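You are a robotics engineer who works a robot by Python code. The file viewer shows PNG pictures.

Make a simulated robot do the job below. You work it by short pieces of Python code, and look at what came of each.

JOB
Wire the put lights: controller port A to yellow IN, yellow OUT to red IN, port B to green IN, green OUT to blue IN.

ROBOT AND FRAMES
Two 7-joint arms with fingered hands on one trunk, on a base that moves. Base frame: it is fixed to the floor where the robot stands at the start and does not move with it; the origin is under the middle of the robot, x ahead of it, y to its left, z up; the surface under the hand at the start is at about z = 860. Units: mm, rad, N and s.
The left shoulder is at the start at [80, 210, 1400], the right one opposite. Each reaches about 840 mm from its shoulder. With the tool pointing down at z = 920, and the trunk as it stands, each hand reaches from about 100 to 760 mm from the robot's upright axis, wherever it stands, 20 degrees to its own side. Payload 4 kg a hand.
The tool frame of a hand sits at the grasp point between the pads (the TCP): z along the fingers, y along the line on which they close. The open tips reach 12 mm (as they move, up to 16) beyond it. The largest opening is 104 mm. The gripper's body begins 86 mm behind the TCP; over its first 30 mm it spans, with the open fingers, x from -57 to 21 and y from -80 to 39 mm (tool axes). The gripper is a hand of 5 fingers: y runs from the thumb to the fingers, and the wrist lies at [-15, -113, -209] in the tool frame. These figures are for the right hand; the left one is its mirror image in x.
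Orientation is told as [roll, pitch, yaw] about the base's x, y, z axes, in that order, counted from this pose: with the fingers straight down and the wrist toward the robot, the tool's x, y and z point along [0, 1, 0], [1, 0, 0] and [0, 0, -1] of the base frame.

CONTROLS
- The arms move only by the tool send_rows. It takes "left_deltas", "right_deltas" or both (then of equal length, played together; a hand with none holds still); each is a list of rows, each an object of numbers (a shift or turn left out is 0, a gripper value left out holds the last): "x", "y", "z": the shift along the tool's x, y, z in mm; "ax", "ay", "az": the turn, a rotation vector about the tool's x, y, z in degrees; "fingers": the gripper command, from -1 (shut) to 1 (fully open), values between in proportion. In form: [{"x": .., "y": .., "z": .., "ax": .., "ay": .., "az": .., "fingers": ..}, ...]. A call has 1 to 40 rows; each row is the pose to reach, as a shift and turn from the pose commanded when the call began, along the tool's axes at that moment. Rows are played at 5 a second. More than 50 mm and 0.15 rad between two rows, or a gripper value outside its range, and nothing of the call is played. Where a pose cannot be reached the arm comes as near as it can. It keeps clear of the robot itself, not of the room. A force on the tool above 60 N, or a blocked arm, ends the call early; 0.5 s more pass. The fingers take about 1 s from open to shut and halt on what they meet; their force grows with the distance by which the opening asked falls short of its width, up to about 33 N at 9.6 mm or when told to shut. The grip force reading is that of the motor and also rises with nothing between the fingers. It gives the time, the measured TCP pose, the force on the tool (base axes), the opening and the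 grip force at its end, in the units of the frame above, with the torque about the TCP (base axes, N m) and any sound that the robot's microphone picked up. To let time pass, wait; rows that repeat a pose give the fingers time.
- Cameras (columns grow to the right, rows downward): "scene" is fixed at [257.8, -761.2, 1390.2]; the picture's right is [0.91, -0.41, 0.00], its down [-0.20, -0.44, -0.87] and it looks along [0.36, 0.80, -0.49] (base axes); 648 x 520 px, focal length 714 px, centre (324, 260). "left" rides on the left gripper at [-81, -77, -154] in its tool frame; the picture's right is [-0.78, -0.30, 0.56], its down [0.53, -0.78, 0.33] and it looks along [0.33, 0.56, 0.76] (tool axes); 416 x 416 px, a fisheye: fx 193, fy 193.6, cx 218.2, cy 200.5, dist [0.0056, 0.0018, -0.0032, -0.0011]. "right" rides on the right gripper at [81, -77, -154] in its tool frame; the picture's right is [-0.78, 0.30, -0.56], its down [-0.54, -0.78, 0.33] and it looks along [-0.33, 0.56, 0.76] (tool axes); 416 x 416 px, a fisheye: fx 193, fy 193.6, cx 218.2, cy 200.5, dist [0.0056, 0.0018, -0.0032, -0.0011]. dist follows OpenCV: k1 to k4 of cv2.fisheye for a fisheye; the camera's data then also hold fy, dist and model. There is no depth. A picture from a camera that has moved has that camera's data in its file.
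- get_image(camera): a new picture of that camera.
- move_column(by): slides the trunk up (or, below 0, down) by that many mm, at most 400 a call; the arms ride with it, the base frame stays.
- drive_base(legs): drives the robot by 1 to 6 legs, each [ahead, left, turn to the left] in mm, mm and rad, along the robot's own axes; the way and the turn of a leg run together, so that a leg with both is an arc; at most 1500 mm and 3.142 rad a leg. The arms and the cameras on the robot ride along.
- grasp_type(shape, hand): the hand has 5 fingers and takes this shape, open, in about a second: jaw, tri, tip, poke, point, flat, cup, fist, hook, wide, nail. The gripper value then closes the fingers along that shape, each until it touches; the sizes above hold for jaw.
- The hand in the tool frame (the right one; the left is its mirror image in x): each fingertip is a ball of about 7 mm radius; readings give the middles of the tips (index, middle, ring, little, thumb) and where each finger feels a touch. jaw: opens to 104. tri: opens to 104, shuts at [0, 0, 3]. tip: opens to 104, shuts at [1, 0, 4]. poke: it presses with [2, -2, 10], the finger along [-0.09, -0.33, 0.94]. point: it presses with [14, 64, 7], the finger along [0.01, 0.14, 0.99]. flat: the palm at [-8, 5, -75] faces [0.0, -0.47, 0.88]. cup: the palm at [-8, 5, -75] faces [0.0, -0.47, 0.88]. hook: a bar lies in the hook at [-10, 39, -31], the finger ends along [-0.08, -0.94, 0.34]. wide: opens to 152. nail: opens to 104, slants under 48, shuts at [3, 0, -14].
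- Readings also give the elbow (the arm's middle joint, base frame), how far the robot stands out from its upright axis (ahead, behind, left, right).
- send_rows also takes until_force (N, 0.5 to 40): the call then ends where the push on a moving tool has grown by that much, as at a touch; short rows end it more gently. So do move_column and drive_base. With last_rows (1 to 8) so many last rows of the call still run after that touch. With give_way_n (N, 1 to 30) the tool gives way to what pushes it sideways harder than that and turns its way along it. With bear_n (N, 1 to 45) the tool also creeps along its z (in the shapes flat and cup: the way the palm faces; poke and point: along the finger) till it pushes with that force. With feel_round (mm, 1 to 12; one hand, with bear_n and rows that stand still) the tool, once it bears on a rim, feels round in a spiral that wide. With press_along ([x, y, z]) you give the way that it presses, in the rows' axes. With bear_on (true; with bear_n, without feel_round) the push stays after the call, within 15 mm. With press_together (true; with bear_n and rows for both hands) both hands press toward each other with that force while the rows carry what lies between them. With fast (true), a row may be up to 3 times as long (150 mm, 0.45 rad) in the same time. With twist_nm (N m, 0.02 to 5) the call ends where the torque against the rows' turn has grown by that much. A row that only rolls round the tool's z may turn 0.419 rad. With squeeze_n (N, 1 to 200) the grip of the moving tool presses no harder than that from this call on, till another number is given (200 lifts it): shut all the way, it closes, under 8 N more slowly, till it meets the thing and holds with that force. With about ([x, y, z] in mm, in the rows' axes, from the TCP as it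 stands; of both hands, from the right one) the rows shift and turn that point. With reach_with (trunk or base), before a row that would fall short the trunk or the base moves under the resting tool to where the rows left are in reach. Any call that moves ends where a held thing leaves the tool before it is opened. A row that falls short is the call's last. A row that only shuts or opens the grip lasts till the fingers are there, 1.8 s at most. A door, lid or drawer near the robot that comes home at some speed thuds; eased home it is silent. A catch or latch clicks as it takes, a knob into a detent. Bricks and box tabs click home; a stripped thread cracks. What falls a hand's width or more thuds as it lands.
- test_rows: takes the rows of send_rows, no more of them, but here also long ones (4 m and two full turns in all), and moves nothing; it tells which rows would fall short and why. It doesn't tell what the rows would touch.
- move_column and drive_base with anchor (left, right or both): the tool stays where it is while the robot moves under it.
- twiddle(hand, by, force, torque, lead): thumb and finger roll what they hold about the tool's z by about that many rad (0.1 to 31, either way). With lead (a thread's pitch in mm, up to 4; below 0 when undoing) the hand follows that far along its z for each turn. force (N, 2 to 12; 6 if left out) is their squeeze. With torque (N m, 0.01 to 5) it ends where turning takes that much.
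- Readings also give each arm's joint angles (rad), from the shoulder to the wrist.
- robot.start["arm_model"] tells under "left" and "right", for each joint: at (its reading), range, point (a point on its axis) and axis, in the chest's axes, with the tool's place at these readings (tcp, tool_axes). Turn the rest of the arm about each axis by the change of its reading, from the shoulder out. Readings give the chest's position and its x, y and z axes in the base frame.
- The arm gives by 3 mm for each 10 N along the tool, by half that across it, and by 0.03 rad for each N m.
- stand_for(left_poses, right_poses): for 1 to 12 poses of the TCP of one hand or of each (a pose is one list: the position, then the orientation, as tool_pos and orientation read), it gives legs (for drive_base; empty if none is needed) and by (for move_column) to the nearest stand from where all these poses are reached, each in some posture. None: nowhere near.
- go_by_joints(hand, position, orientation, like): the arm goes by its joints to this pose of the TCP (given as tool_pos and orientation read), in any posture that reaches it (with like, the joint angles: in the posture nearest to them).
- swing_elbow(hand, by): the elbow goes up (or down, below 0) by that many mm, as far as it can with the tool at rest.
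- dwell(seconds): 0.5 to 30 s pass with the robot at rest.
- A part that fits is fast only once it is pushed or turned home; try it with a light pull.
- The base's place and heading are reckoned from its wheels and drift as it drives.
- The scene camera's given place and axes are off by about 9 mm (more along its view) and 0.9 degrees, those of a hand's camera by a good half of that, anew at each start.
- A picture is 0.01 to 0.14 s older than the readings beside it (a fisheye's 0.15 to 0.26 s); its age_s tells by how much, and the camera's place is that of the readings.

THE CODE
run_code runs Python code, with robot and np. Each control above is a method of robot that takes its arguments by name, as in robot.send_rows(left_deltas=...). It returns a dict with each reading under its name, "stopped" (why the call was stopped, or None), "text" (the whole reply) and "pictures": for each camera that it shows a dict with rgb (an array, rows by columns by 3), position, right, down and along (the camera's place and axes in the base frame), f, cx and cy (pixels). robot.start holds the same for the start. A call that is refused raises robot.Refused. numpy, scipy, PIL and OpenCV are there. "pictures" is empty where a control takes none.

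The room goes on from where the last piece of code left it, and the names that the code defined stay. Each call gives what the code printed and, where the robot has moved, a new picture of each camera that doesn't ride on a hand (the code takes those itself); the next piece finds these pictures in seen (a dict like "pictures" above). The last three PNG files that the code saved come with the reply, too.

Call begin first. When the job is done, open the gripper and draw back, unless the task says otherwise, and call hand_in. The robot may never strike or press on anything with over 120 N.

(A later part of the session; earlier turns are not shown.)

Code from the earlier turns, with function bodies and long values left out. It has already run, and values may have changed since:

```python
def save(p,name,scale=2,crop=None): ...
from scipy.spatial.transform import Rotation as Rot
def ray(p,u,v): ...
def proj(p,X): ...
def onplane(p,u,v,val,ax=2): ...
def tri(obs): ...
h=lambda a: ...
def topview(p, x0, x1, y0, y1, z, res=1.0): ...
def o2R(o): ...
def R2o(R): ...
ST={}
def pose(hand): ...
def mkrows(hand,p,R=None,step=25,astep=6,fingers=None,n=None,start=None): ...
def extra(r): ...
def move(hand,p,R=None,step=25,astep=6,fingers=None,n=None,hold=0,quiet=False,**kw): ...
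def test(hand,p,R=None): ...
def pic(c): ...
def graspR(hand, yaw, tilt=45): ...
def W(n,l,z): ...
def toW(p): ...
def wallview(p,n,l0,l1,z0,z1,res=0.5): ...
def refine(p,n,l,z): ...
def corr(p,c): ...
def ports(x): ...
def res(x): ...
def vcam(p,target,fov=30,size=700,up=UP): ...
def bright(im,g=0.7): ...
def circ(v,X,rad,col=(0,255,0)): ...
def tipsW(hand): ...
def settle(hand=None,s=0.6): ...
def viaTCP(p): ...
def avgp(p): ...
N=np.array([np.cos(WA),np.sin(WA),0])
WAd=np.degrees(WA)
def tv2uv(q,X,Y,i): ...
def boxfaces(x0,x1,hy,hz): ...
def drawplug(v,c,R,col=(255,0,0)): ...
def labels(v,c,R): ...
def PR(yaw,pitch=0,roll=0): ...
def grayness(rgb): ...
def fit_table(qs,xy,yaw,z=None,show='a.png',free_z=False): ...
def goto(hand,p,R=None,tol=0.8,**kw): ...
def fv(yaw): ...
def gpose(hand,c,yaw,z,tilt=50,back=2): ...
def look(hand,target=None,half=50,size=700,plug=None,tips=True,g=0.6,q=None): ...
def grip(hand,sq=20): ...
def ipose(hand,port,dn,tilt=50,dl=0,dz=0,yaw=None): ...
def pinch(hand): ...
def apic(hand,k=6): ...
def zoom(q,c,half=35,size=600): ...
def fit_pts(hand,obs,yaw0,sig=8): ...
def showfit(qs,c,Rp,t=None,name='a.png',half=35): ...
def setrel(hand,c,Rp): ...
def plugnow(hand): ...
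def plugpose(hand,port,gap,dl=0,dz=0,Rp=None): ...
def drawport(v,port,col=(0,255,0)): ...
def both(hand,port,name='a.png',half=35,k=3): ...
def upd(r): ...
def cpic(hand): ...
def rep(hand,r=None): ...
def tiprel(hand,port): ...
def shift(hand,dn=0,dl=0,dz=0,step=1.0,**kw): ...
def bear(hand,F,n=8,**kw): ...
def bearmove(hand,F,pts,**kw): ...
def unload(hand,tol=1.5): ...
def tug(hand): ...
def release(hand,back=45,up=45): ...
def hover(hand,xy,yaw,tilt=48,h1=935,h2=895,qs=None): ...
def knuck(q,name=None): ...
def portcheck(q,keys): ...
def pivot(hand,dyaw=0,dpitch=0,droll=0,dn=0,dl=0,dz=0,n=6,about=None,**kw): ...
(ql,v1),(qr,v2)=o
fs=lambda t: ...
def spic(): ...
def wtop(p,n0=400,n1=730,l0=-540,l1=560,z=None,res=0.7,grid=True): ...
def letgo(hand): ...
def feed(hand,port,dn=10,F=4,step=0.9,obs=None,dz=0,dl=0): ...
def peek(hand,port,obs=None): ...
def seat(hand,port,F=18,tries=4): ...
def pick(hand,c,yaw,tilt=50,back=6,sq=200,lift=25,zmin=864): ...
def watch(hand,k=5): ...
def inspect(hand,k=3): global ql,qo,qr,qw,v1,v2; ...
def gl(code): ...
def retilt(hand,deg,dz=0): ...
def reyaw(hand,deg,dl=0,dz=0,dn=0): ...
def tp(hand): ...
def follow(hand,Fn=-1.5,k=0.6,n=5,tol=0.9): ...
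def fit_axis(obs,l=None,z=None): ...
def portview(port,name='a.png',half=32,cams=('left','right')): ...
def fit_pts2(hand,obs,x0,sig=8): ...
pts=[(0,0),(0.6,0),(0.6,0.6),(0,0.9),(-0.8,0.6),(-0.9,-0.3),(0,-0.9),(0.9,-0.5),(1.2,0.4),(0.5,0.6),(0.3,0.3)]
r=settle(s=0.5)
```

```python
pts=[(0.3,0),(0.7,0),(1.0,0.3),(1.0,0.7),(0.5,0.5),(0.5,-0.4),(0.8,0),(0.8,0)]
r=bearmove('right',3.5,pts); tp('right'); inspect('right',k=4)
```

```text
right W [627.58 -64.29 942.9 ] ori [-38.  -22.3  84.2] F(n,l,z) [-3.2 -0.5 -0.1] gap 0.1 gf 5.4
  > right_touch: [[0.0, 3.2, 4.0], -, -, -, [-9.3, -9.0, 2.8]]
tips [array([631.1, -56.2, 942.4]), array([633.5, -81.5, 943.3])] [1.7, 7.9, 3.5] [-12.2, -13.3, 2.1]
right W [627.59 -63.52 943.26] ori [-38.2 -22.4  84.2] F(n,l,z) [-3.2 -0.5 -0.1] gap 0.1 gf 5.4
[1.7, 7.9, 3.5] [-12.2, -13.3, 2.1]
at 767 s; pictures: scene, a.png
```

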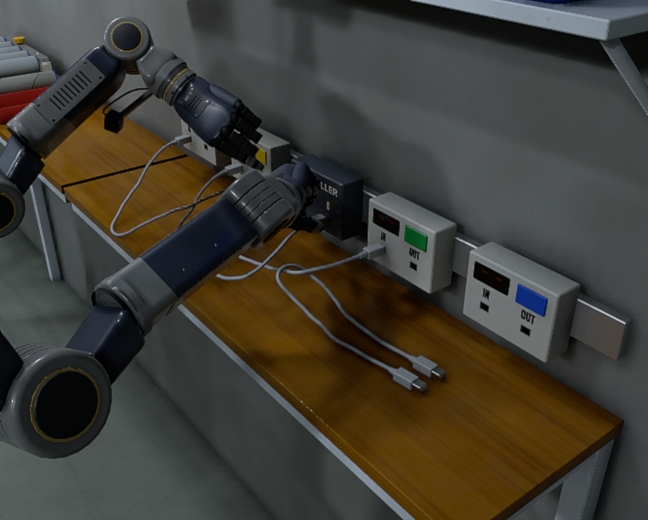

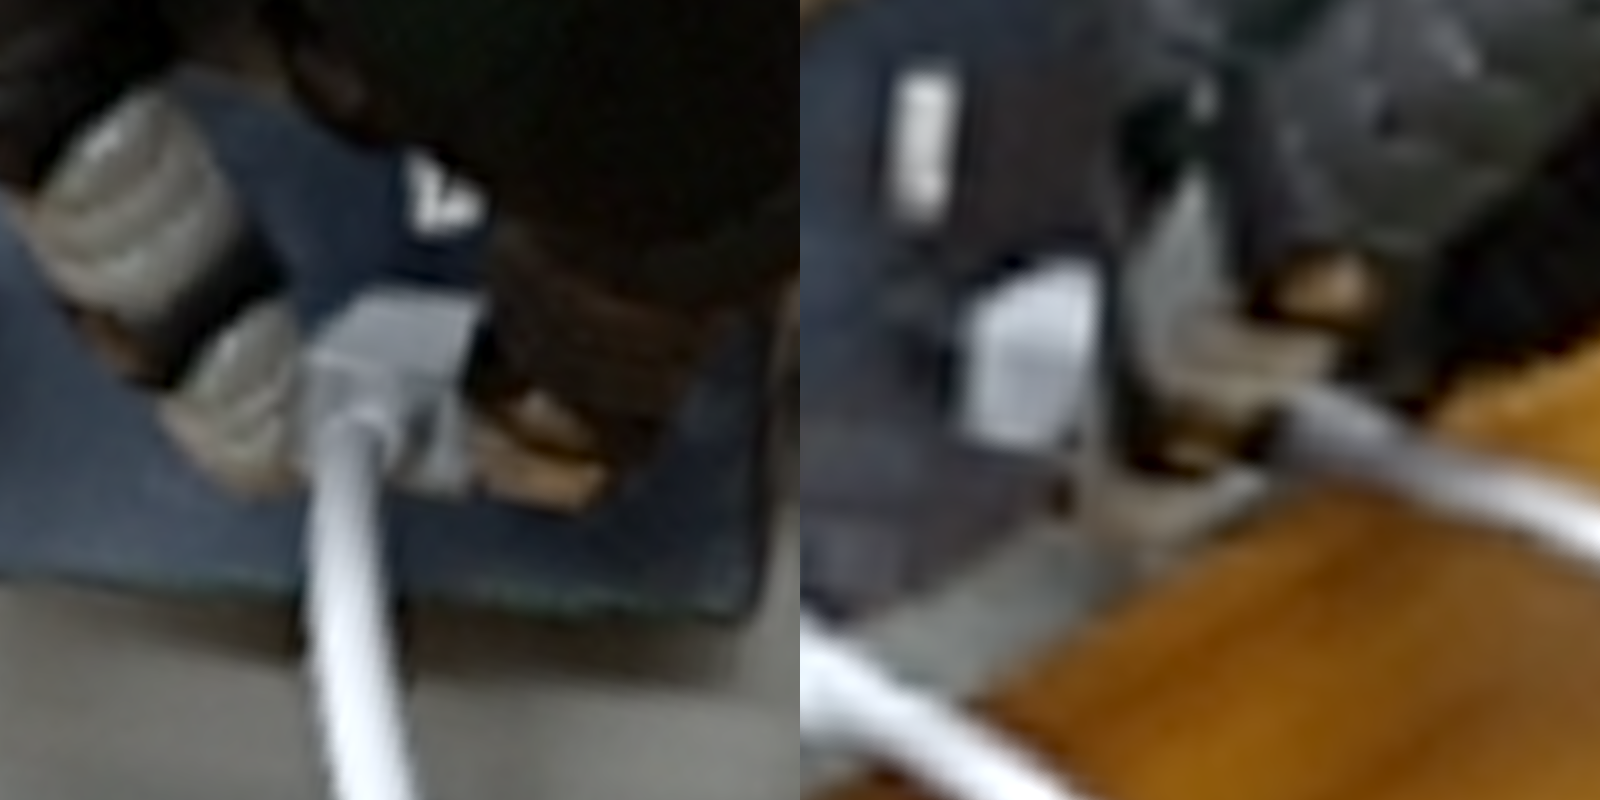

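```python
obs=[(v1,'rtl',(305,352)),(v1,'rtr',(462,372)),(v1,'rbr',(462,492)),(v1,'ftl',(362,292)),(v1,'ftr',(490,295)),
     (v2,'ftl',(162,318)),(v2,'fbl',(162,432)),(v2,'ftr',(255,255)),(v2,'rbl',(425,505))]
c,Rp,t=fit_pts2('right',obs,[WAd,0,0]); showfit([qo,qw],c,Rp,t); setrel('right',c,Rp); print(tiprel('right','B'))
```

```text
c [637.95 -67.5  943.37] ypr [16.42  3.03 -0.13] pinch in plug [-5.71 -0.16  0.13] shifts [-0.05  0.22 -0.18  0.32  0.92  0.63] cost 5.194098159862724
res [ -4.   1.   4. -15.   5.   3. -14.   1.   5.   1.   5.  -9.   3.   1.  -1.   6.  -8.   4.]
[1.27 1.83 1.24]
at 767 s; pictures: a.png
```

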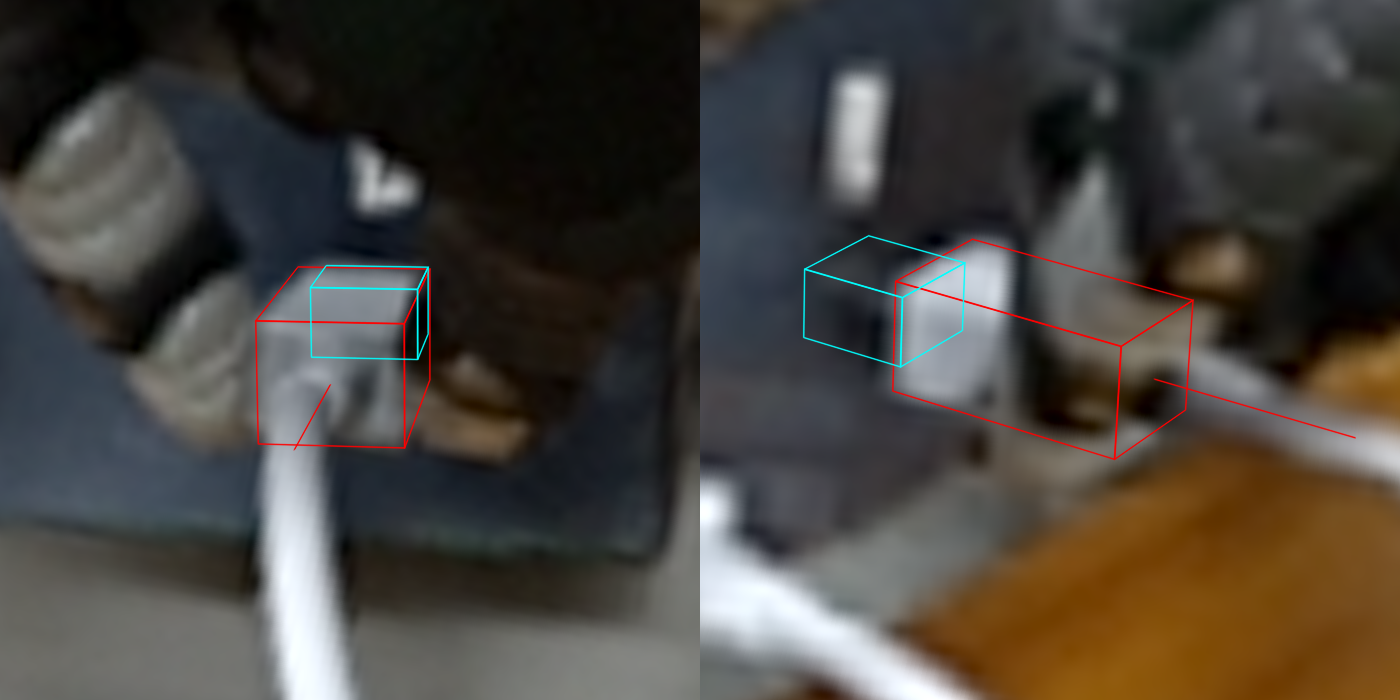

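```python
def bearrock(hand,F,seq,about=None,**kw):
    pa,Ra=pose(hand); c,Rp=plugnow(hand); tip=c+24*Rp[:,0] if about is None else about; rows=[]
    for dy,dp,dr,dl,dz in seq:
        D=PR(WAd)@PR(dy,dp,dr)@PR(WAd).T
        rows.append(mkrows(hand,tip+D@(pa-tip)+W(0,dl,dz),D@Ra,n=1)[0])
    r=upd(robot.send_rows(**{hand+'_deltas':rows},bear_n=F,press_along=[float(a) for a in Ra.T@N],**kw)); rep(hand); extra(r); tp(hand); return r
seq=[(-1.5,-1,0,0,0),(-3,-2,0,-0.3,-0.3),(-4,-3,0,-0.6,-0.6),(-4,-3,2.5,-0.9,-0.9),(-4,-3,4,-1.2,-1.2),(-4,-3,1,-1.2,-1.2),(-4,-3,-2,-1.2,-1.2),(-4,-3,-4,-1.2,-1.2),(-4,-3,-2,-1,-1),(-4,-3,0,-1,-1),(-4,-3,0,-1,-1)]
r=bearrock('right',4,seq); inspect('right',k=4)
```

```text
right W [628.92 -61.41 943.9 ] ori [-35.3 -21.9  79. ] F(n,l,z) [-3.1  0.2 -0.5] gap 0.1 gf 5.6
  > right_touch: [[0.0, 2.9, 3.8], -, -, -, [-9.6, -8.6, 2.3]]
tips [array([633. , -53.6, 943.3]), array([633.5, -79. , 943.9])] [1.7, 7.9, 3.5] [-12.2, -13.3, 2.1]
right W [629.87 -62.02 944.73] ori [-35.3 -21.9  79. ] F(n,l,z) [-3.1  0.2 -0.5] gap 0.1 gf 5.6
[1.7, 7.9, 3.5] [-12.2, -13.3, 2.1]
at 770 s; pictures: scene, a.png
```

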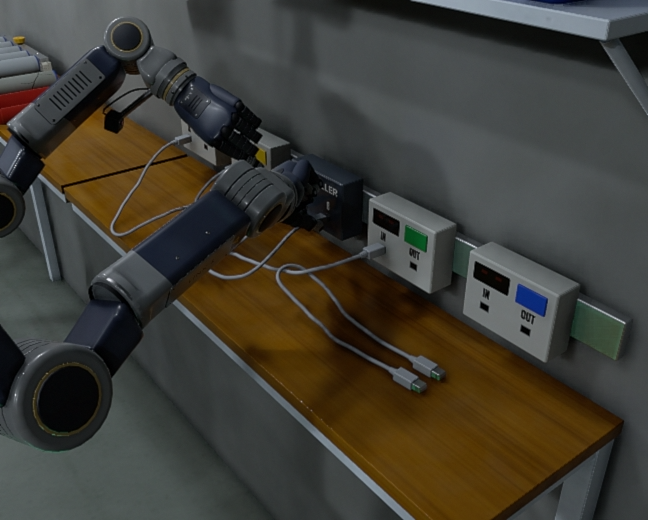

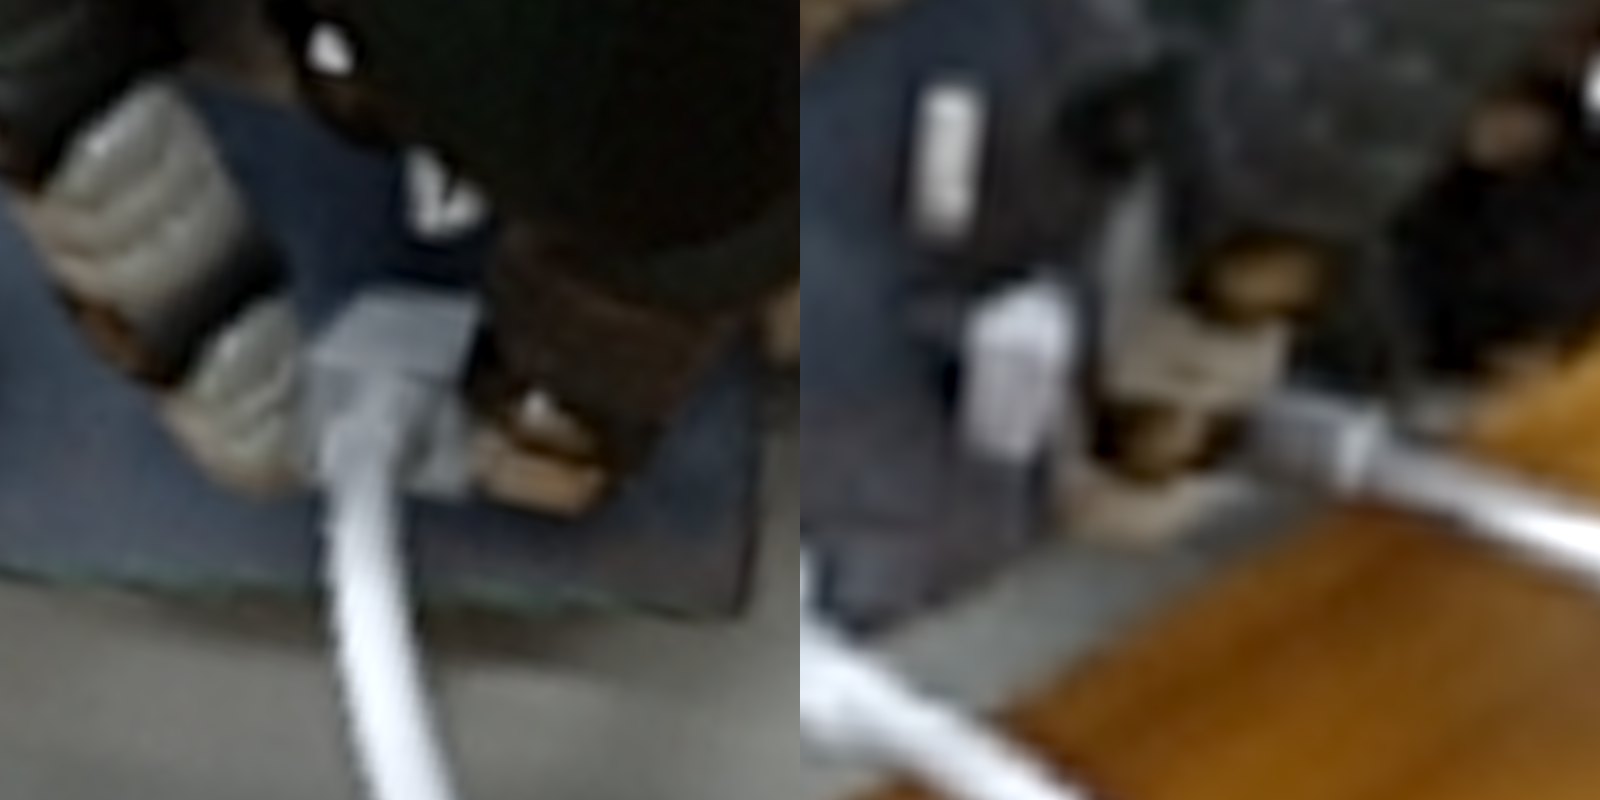

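```python
seq=[(0,0,0,-0.4,-0.3),(0,0,0,-0.8,-0.6),(0,0,1.5,-1.2,-0.9),(0,0,0,-1.2,-0.9),(0,0,-1.5,-1.2,-0.9),(0,0,0,-1,-0.8),(0,0,0,-1,-0.8)]
r=bearrock('right',6.5,seq,squeeze_n=7); inspect('right',k=4)
```

```text
right W [631.61 -63.63 943.1 ] ori [-35.3 -21.8  78.7] F(n,l,z) [-5.   0.1 -0.2] gap 0.6 gf 7.2
  > right_touch: [[-0.5, 1.9, 4.4], -, -, -, [-9.9, -9.4, 3.0]]
tips [array([635.1, -57.5, 941. ]), array([636.1, -81.2, 943.1])] [2.0, 5.7, 4.1] [-12.2, -13.3, 2.1]
right W [631.6  -63.42 943.17] ori [-35.3 -21.8  78.7] F(n,l,z) [-5.   0.1 -0.2] gap 0.6 gf 7.2
[2.0, 5.7, 4.1] [-12.2, -13.3, 2.1]
at 771 s; pictures: scene, a.png
```

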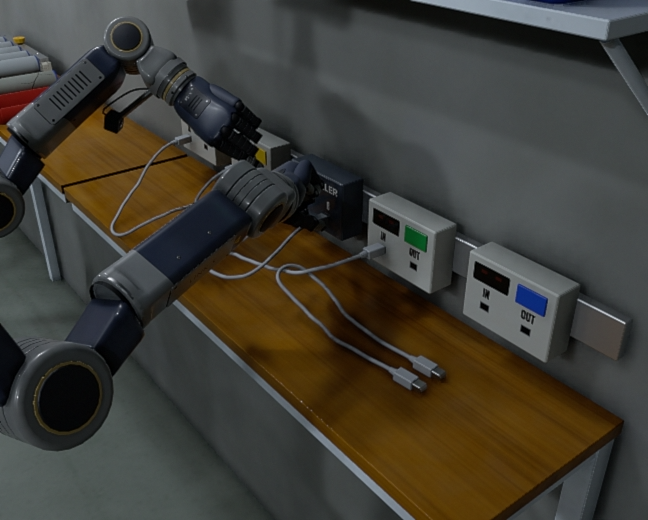

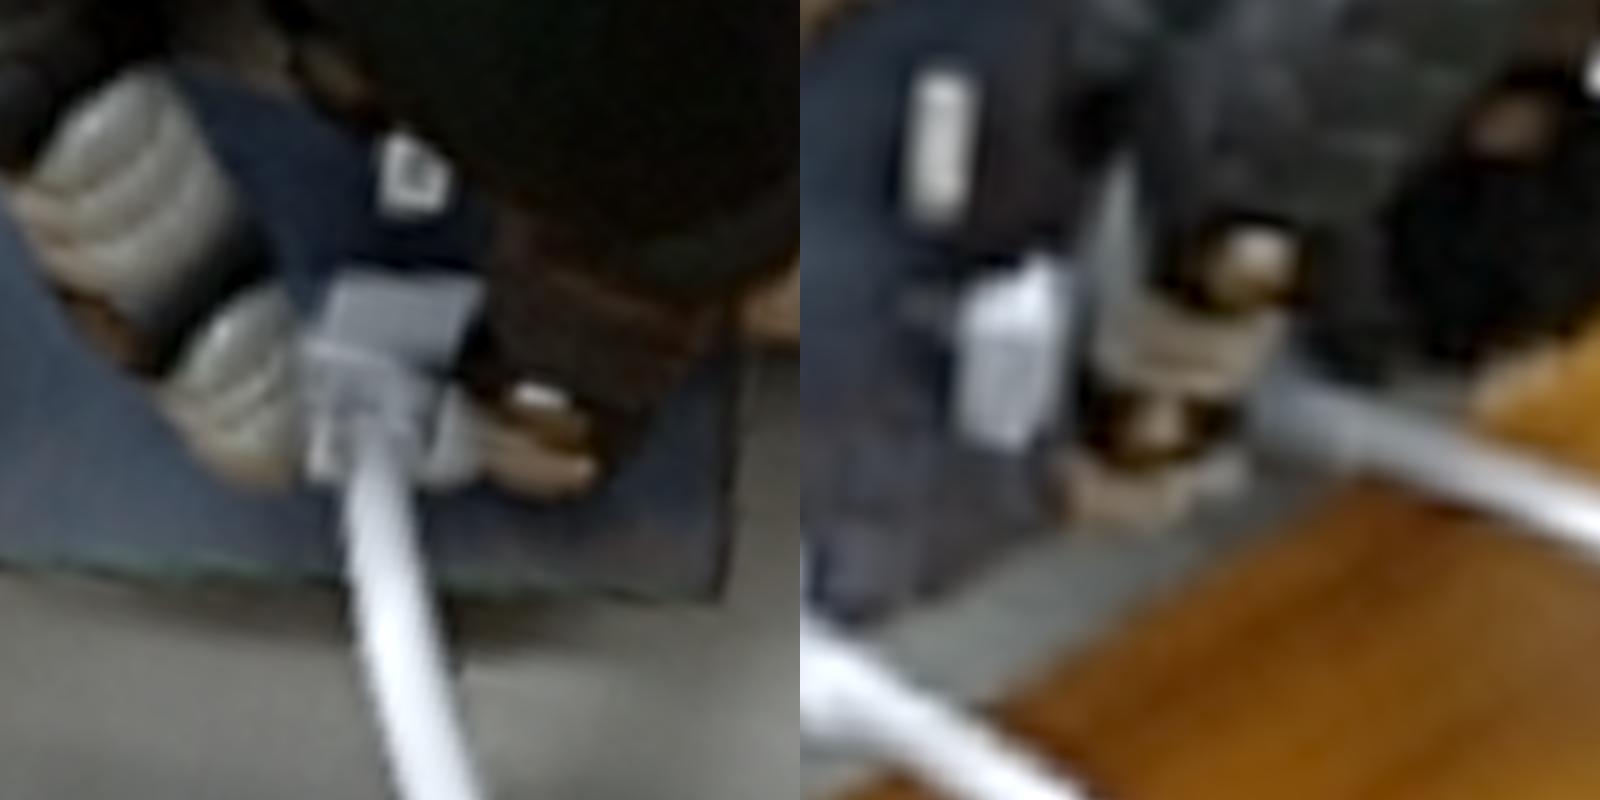

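```python
def unwind(hand,Rt,ptool,pw,frac=1.0,F=3,n=8,**kw):
    pa,Ra=pose(hand); T=np.array(ST[hand+'_fingertips']); q0=(T[0]+T[4])/2; w0=pa+Ra@q0
    rv=Rot.from_matrix(Ra.T@Rt).as_rotvec(); rows=[]
    for i in range(1,n+1):
        s=frac*i/n; Ri=Ra@Rot.from_rotvec(rv*s).as_matrix(); qi=q0+(np.array(ptool)-q0)*s; wi=w0+(pw-w0)*min(1,2*i/n)
        rows.append(mkrows(hand,wi-Ri@qi,Ri,n=1)[0])
    rows+=[rows[-1]]*2
    r=upd(robot.send_rows(**{hand+'_deltas':rows},bear_n=F,press_along=[float(a) for a in Ra.T@N],**kw)); rep(hand); extra(r); tp(hand); return r
Rt=graspR('right',WAd+3,46); print(np.degrees(Rot.from_matrix(pose('right')[1].T@Rt).as_rotvec()))
r=unwind('right',Rt,(0.5,-1,3.5),W(635,-68,942.8),frac=0.5,squeeze_n=5); inspect('right',k=3)
```

```text
[ -0.75  -5.38 -33.78]
right W [630.49 -66.46 944.4 ] ori [-42.1 -11.3  92.9] F(n,l,z) [-4.  -0.5 -0.7] gap 0.0 gf 4.9
  > right_touch: [[0.1, 4.3, 4.9], -, -, -, [-7.3, -8.9, 4.1]]
tips [array([634.2, -58. , 940.4]), array([636.7, -83. , 945.9])] [2.1, 8.0, 5.7] [-9.5, -14.7, 2.6]
right W [630.63 -65.59 944.79] ori [-42.  -11.3  92.9] F(n,l,z) [-4.  -0.5 -0.7] gap 0.0 gf 4.9
[2.1, 8.0, 5.7] [-9.5, -14.7, 2.6]
at 773 s; pictures: scene, a.png
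```

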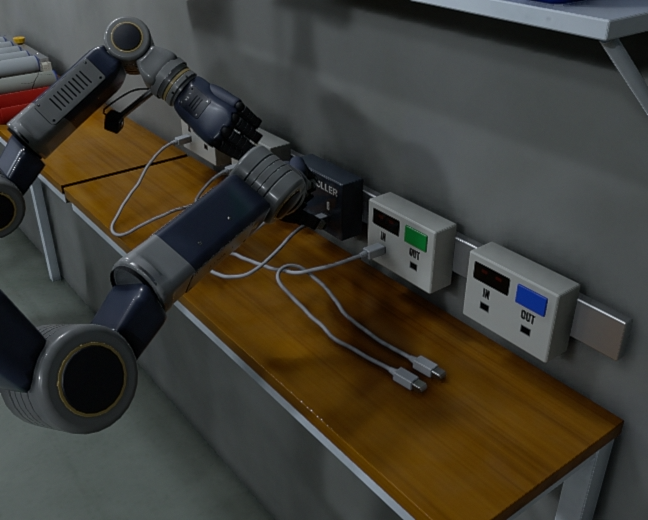

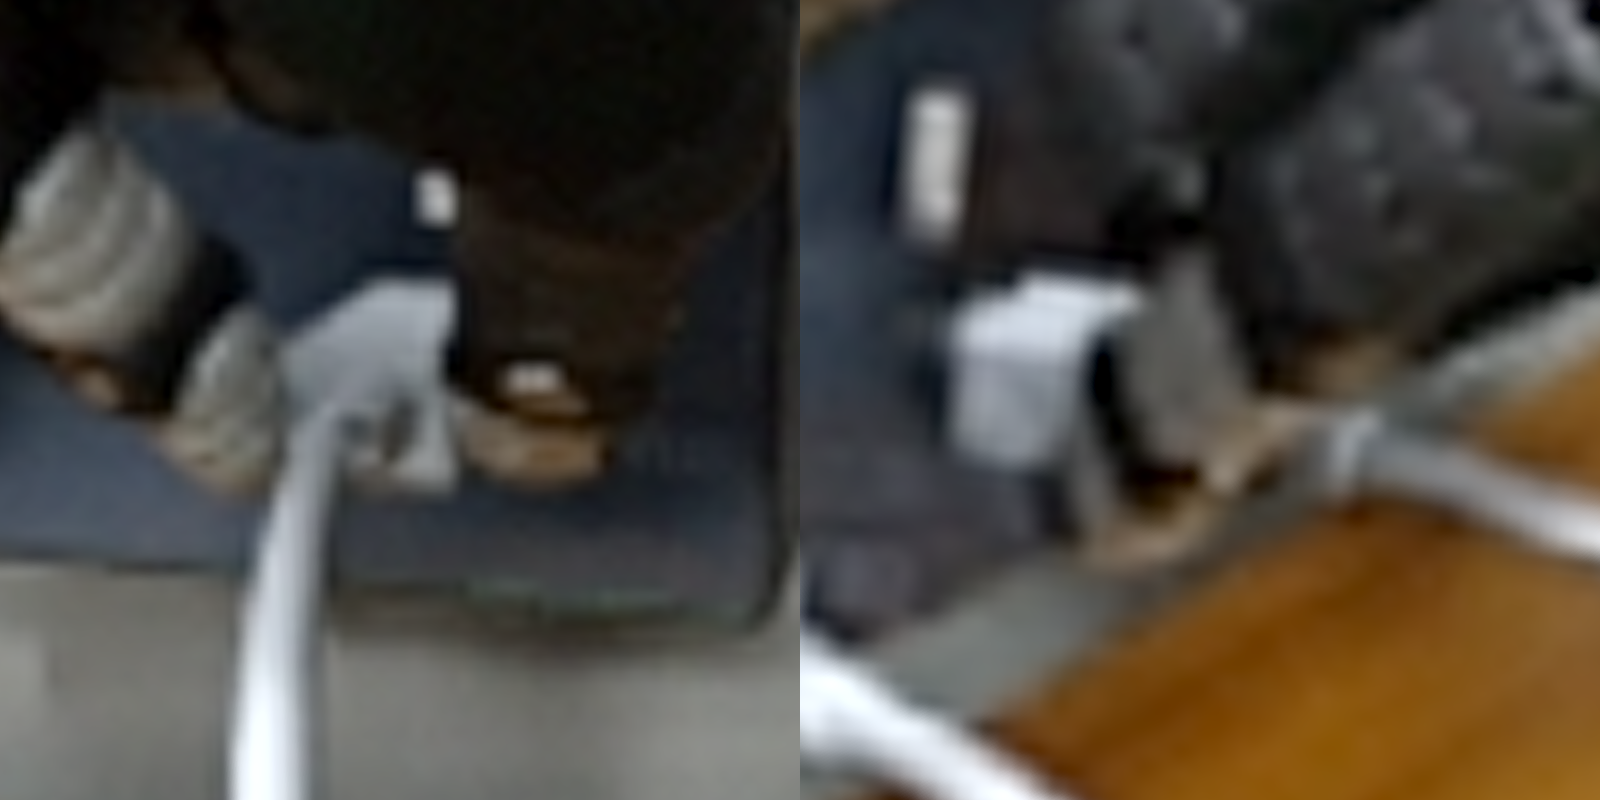

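```python
r=bearmove('right',4,[(0.7,-0.2),(1.4,-0.4),(2,-0.6),(2,-0.6)]); tp('right')
pa,Ra=pose('right'); rows=mkrows('right',pa+W(2,0,0),n=1,fingers=-0.3)*3
r=upd(robot.send_rows(right_deltas=rows)); rep('right'); extra(r); tp('right'); inspect('right',k=2)
```

```text
right W [631.28 -64.68 943.7 ] ori [-42.1 -11.3  92.9] F(n,l,z) [-4.1 -1.6 -0.6] gap 0.0 gf 4.8
  > right_touch: [[1.4, 3.8, 4.8], -, -, -, [-6.7, -10.5, 3.3]]
tips [array([635. , -56.2, 939.7]), array([637.5, -81. , 942.7])] [2.1, 8.0, 5.7] [-7.8, -15.0, 4.4]
right W [634.72 -64.4  944.2 ] ori [-42.1 -11.3  92.9] F(n,l,z) [-0.4  0.4  0.5] gap 32.2 gf 0.0
tips [array([639.8, -41.8, 945.4]), array([634.6, -90.4, 938.8])] [1.2, 22.9, 3.4] [-2.9, -26.2, 2.9]
right W [634.36 -63.93 944.5 ] ori [-42.1 -11.3  92.9] F(n,l,z) [-0.4  0.4  0.5] gap 32.2 gf 0.0
[1.2, 22.9, 3.4] [-2.9, -26.2, 2.9]
at 775 s; pictures: scene, a.png
```

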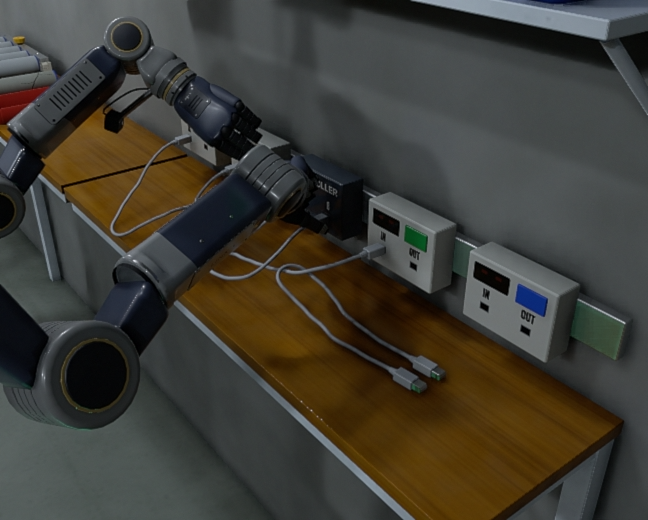

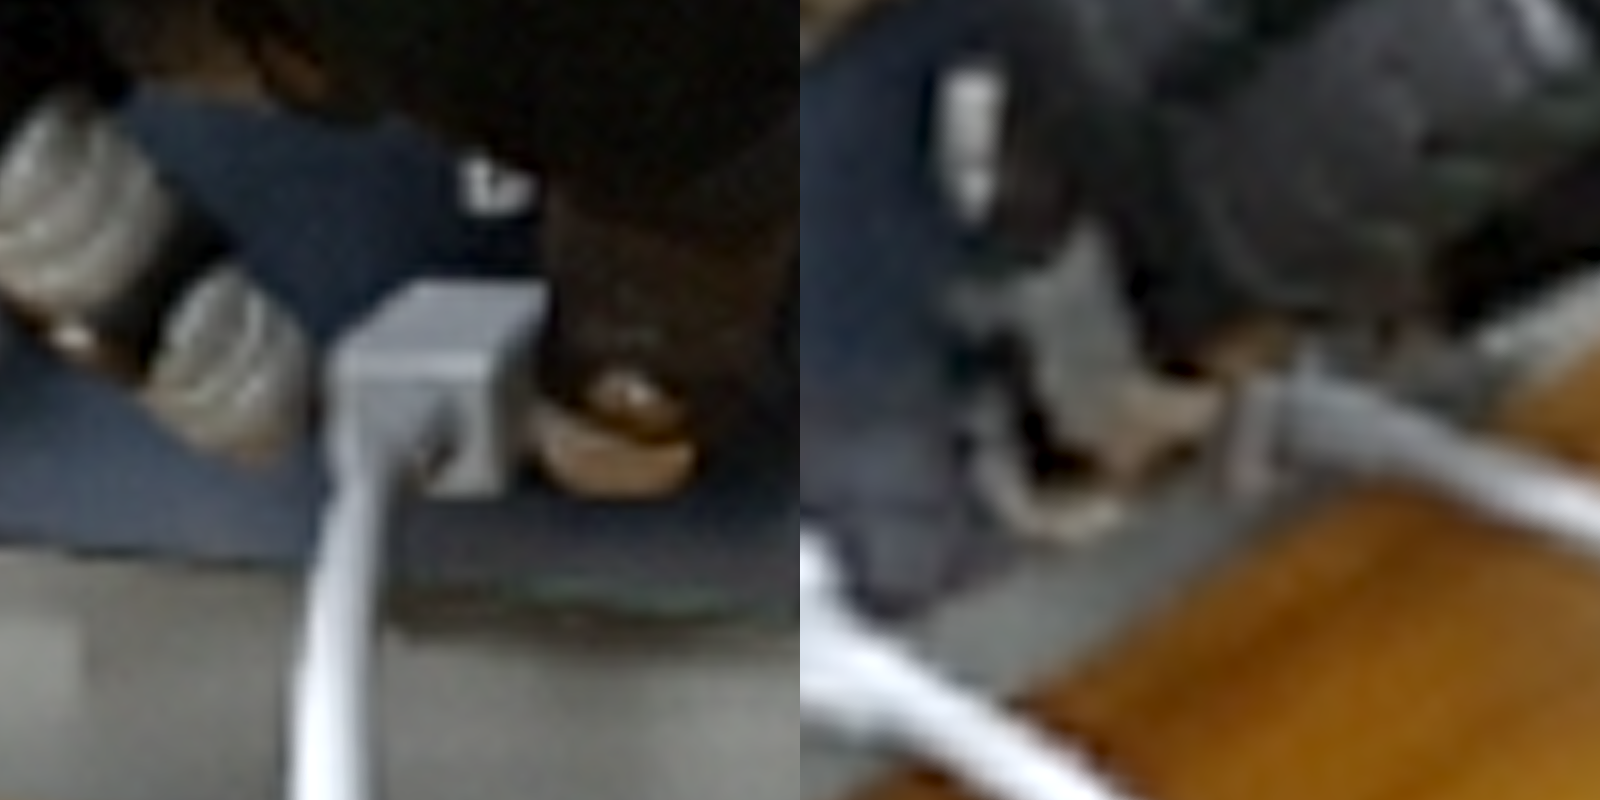

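```python
Rg=graspR('right',WAd+5,61)
goto('right',W(635.5,-68,942.6)-Rg@np.array([0,0,4.0]),Rg,step=4,astep=3,fingers=-0.45); tp('right')
inspect('right',k=2)
```

```text
right W [631.47 -69.02 944.1 ] ori [-60.6   0.1 107.1] F(n,l,z) [-0.1 -1.1 -0.8] gap 27.5 gf 0.1
tips [array([633.5, -47.4, 942.4]), array([636.5, -91.1, 942.6])] [-0.4, 21.4, 4.2] [-0.2, -22.4, 3.5]
right W [631.64 -69.06 944.72] ori [-60.6   0.1 107.2] F(n,l,z) [-0.1 -1.1 -0.8] gap 27.5 gf 0.1
[-0.4, 21.4, 4.2] [-0.2, -22.4, 3.5]
at 779 s; pictures: scene, a.png
```

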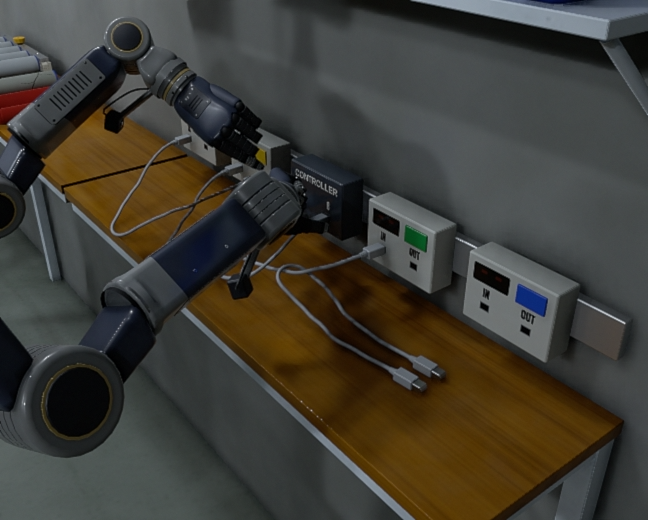

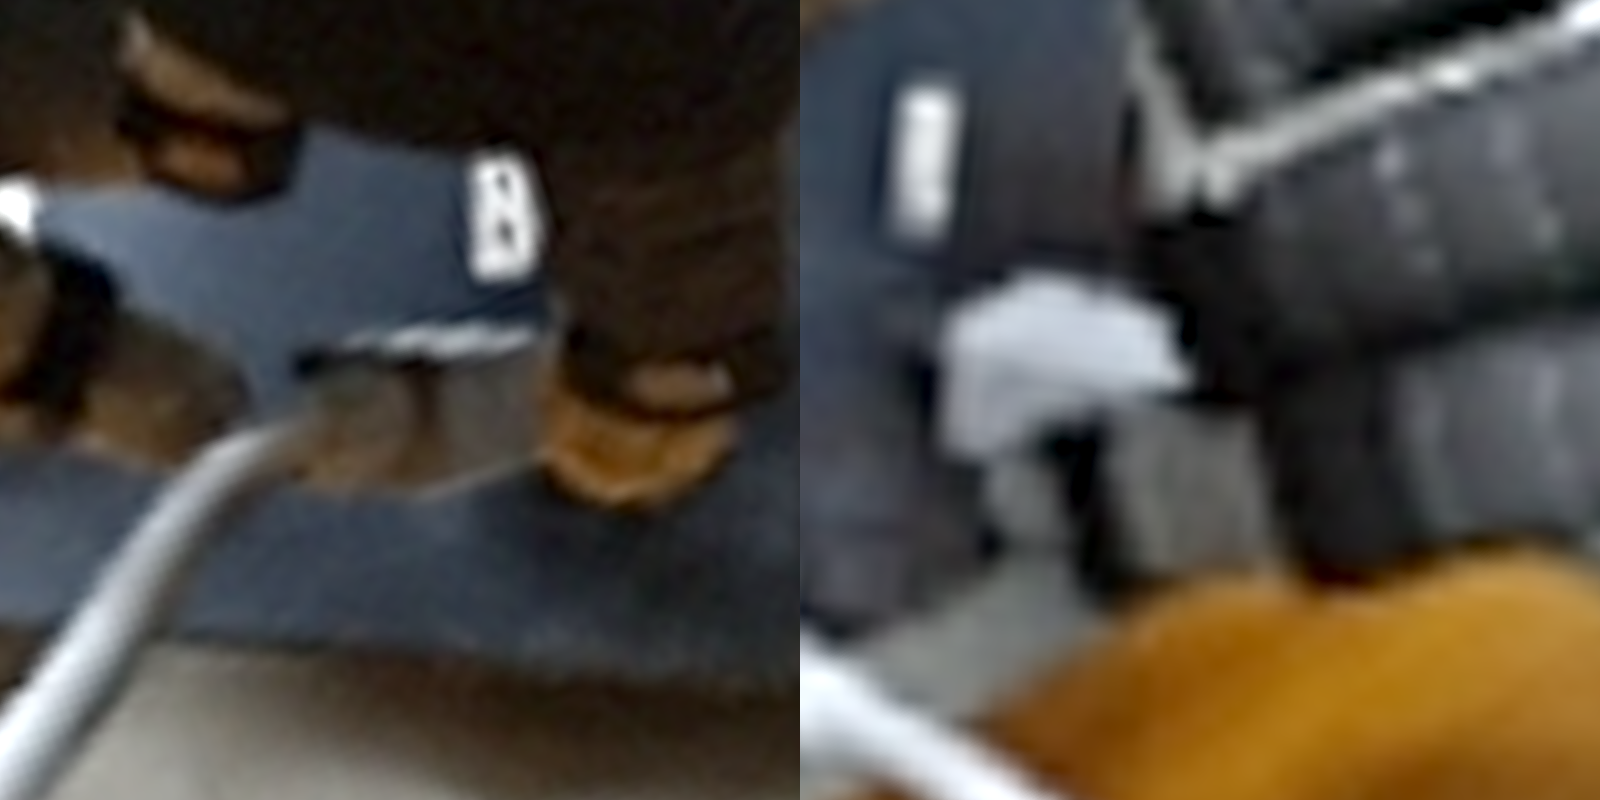

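```python
shift('right',dl=1.2,dz=-0.8,step=0.7,hold=1,quiet=True)
r=upd(robot.send_rows(right_deltas=[{'fingers':-1}]*2,squeeze_n=6)); rep('right'); extra(r); tp('right')
r=bearmove('right',4,[(0,0)]*3); tp('right')
r=upd(robot.send_rows(right_deltas=[{'fingers':-1}]*2,squeeze_n=200)); rep('right'); tp('right')
r=bearmove('right',14,[(0,0)]*5); tp('right')
inspect('right')
```

```text
right W [631.56 -68.12 944.2 ] ori [-60.6   0.1 107.1] F(n,l,z) [ 0.7 -0.1  0.6] gap 9.3 gf 6.5
  > right_touch: [[1.2, 5.8, 4.9], -, -, -, [-0.1, -9.2, 2.9]]
tips [array([634.8, -56.9, 941.6]), array([634.9, -82.6, 943. ])] [0.2, 10.9, 4.9] [0.1, -14.7, 2.4]
right W [632.89 -68.61 944.  ] ori [-60.6   0.  107.3] F(n,l,z) [-4.  -0.1  0.5] gap 10.8 gf 6.5
  > right_touch: [[1.1, 5.4, 4.9], -, -, -, [1.1, -9.3, 2.8]]
tips [array([635.2, -57.2, 940.7]), array([636.6, -82.7, 942. ])] [1.2, 11.2, 4.5] [0.6, -14.4, 3.1]
right W [633.35 -68.82 944.  ] ori [-60.6   0.  107.3] F(n,l,z) [-3.5 -0.2  0.6] gap 7.9 gf 33.0
tips [array([635.7, -57.5, 940.9]), array([635.6, -81.1, 942.4])] [1.1, 11.1, 4.4] [0.8, -12.4, 1.8]
right W [634.29 -67.79 943.7 ] ori [-60.3  -0.1 107.4] F(n,l,z) [-12.   -1.9   0.9] gap 8.0 gf 33.0
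  > right_touch: [[1.5, 7.7, 4.3], -, -, -, [0.6, -7.8, 2.6]]
tips [array([636.5, -56.4, 940.6]), array([635.9, -80. , 941.3])] [1.1, 11.1, 4.4] [1.8, -12.3, 1.6]
right W [635.03 -68.17 944.22] ori [-60.3  -0.1 107.4] F(n,l,z) [-12.   -1.9   0.9] gap 8.0 gf 33.0
[1.1, 11.1, 4.4] [1.8, -12.3, 1.6]
at 785 s; pictures: scene, a.png
```

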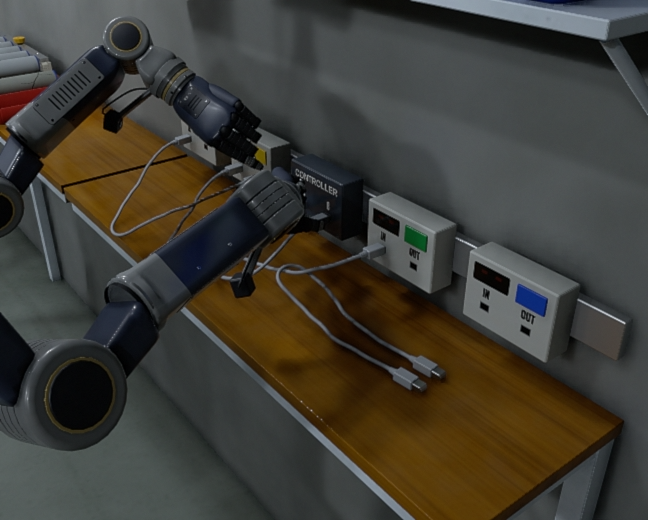

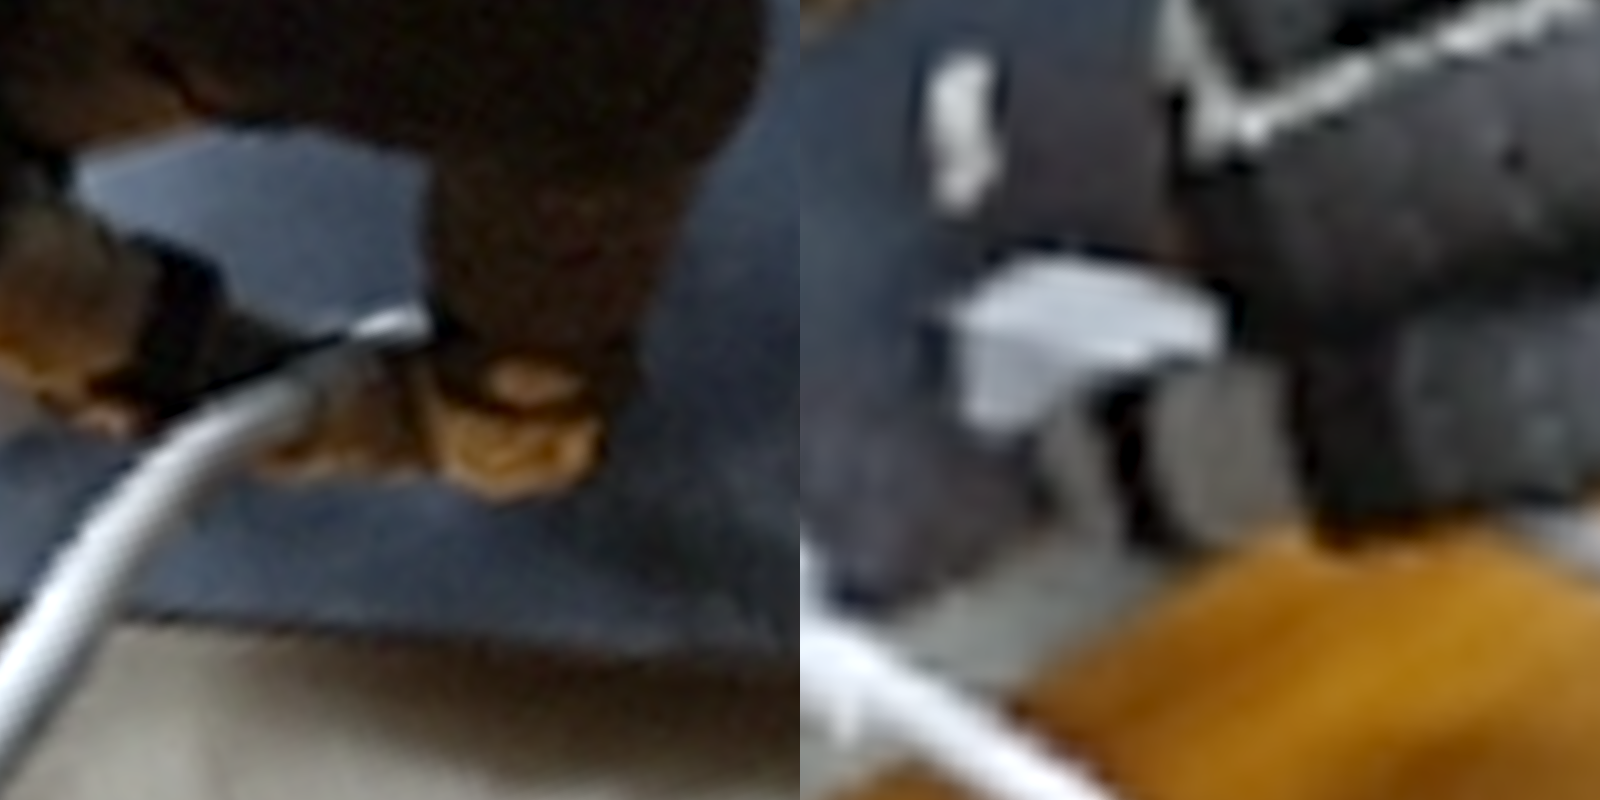

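```python
r=bearmove('right',25,[(-0.4*i,0.3*i) for i in range(1,5)]+[(-1.6,1.2)]*4); tp('right')
inspect('right')
```

```text
right W [640.87 -68.6  944.9 ] ori [-60.   -0.1 107.8] F(n,l,z) [-24.7  -3.2   1.6] gap 8.9 gf 32.7
  > right_touch: [[1.0, 8.6, 4.0], -, -, -, [1.8, -7.2, 2.2]]
  > heard: snap
tips [array([642.6, -56. , 942.1]), array([642.3, -79.8, 941.8])] [1.0, 12.4, 4.0] [2.5, -11.3, 1.8]
right W [641.07 -68.17 945.56] ori [-59.9  -0.1 107.8] F(n,l,z) [-24.7  -3.2   1.6] gap 8.9 gf 32.7
[1.0, 12.4, 4.0] [2.5, -11.3, 1.8]
at 787 s; pictures: scene, a.png
```

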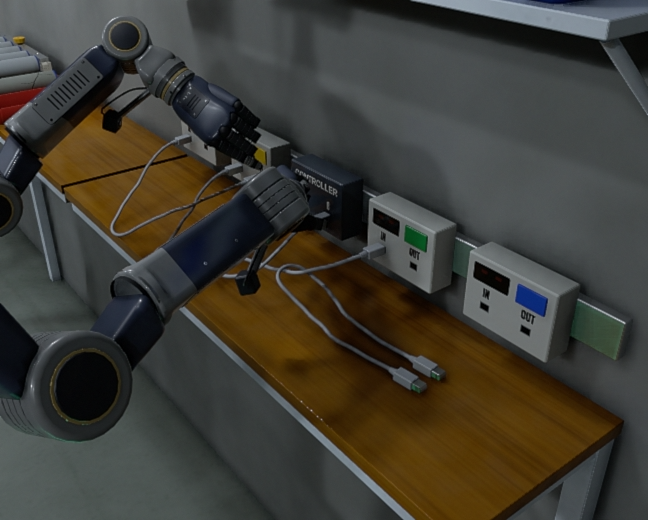

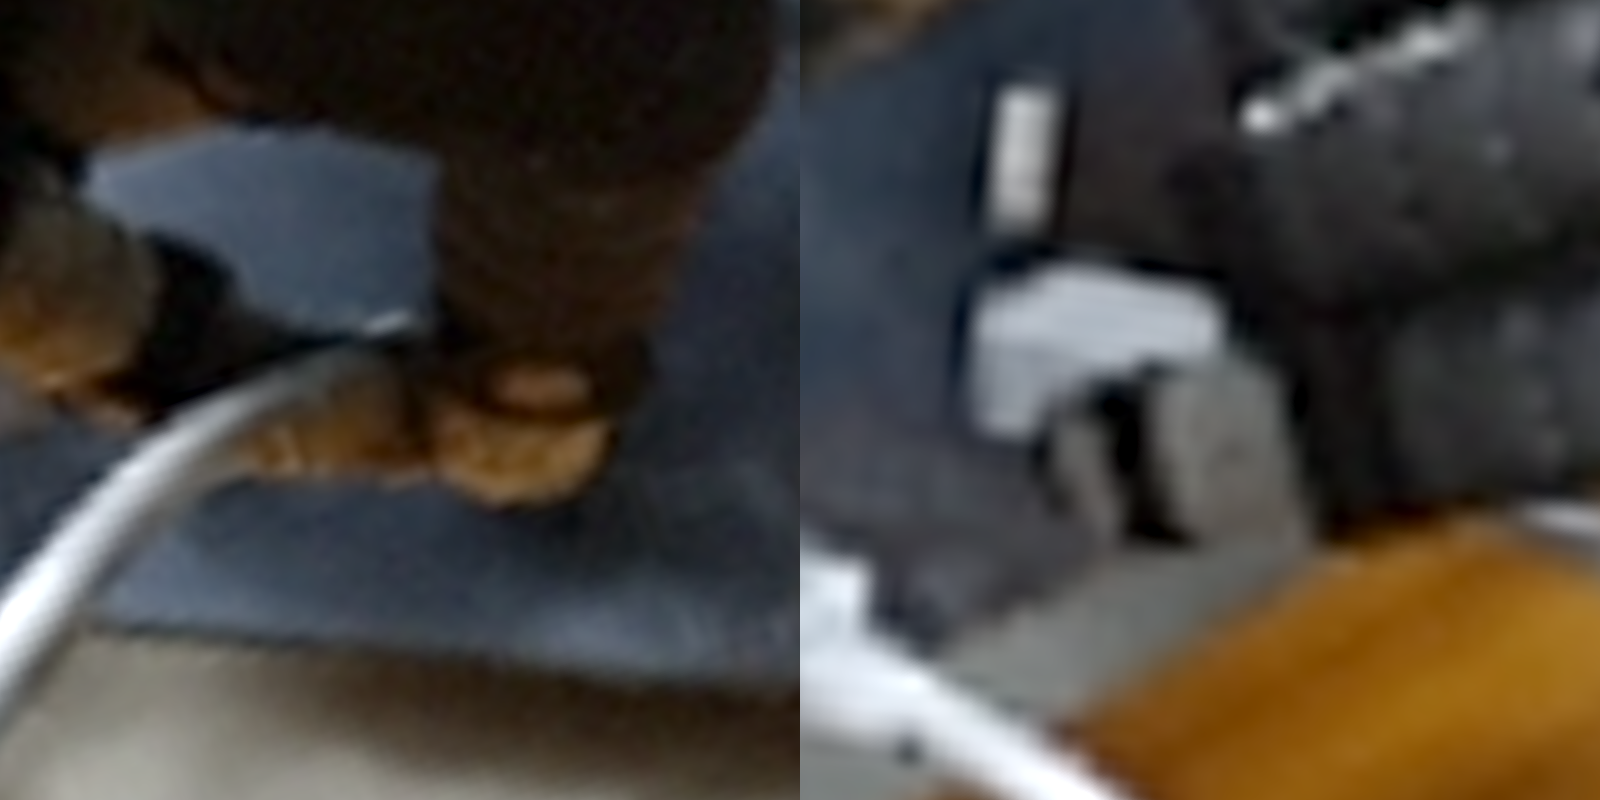

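```python
def tug2(hand):
    pa=pinch(hand); F0=toW(settle(s=0.5)[hand+'_mean force'])
    r=shift(hand,dn=-4,step=0.5,until_force=3,quiet=True); r=settle(s=0.5); print('tug F',F0,'->',toW(r[hand+'_mean force']),'pinch moved',toW(pinch(hand)-pa))
    unload(hand,tol=1.8)
unload('right'); tug2('right'); release('right',back=45,up=45)
vs=portview('B',name='a.png')
```

```text
unloaded [-0.92  2.08  0.14]
tug F [-1.31  2.14  0.09] -> [ 0.99  0.86 -1.95] pinch moved [-0.7  -0.02  1.66]
unloaded [-0.12  1.11  1.06]
right W [638.86 -69.39 943.9 ] ori [-60.6   0.1 107.2] F(n,l,z) [ 0.3 -0.3  0. ] gap 30.5 gf 0.0
right W [591.94 -69.18 990.  ] ori [-60.6   0.  107.1] F(n,l,z) [ 0.4  0.3 -0.1] gap 30.4 gf 0.1
at 801 s; pictures: scene, a.png
```

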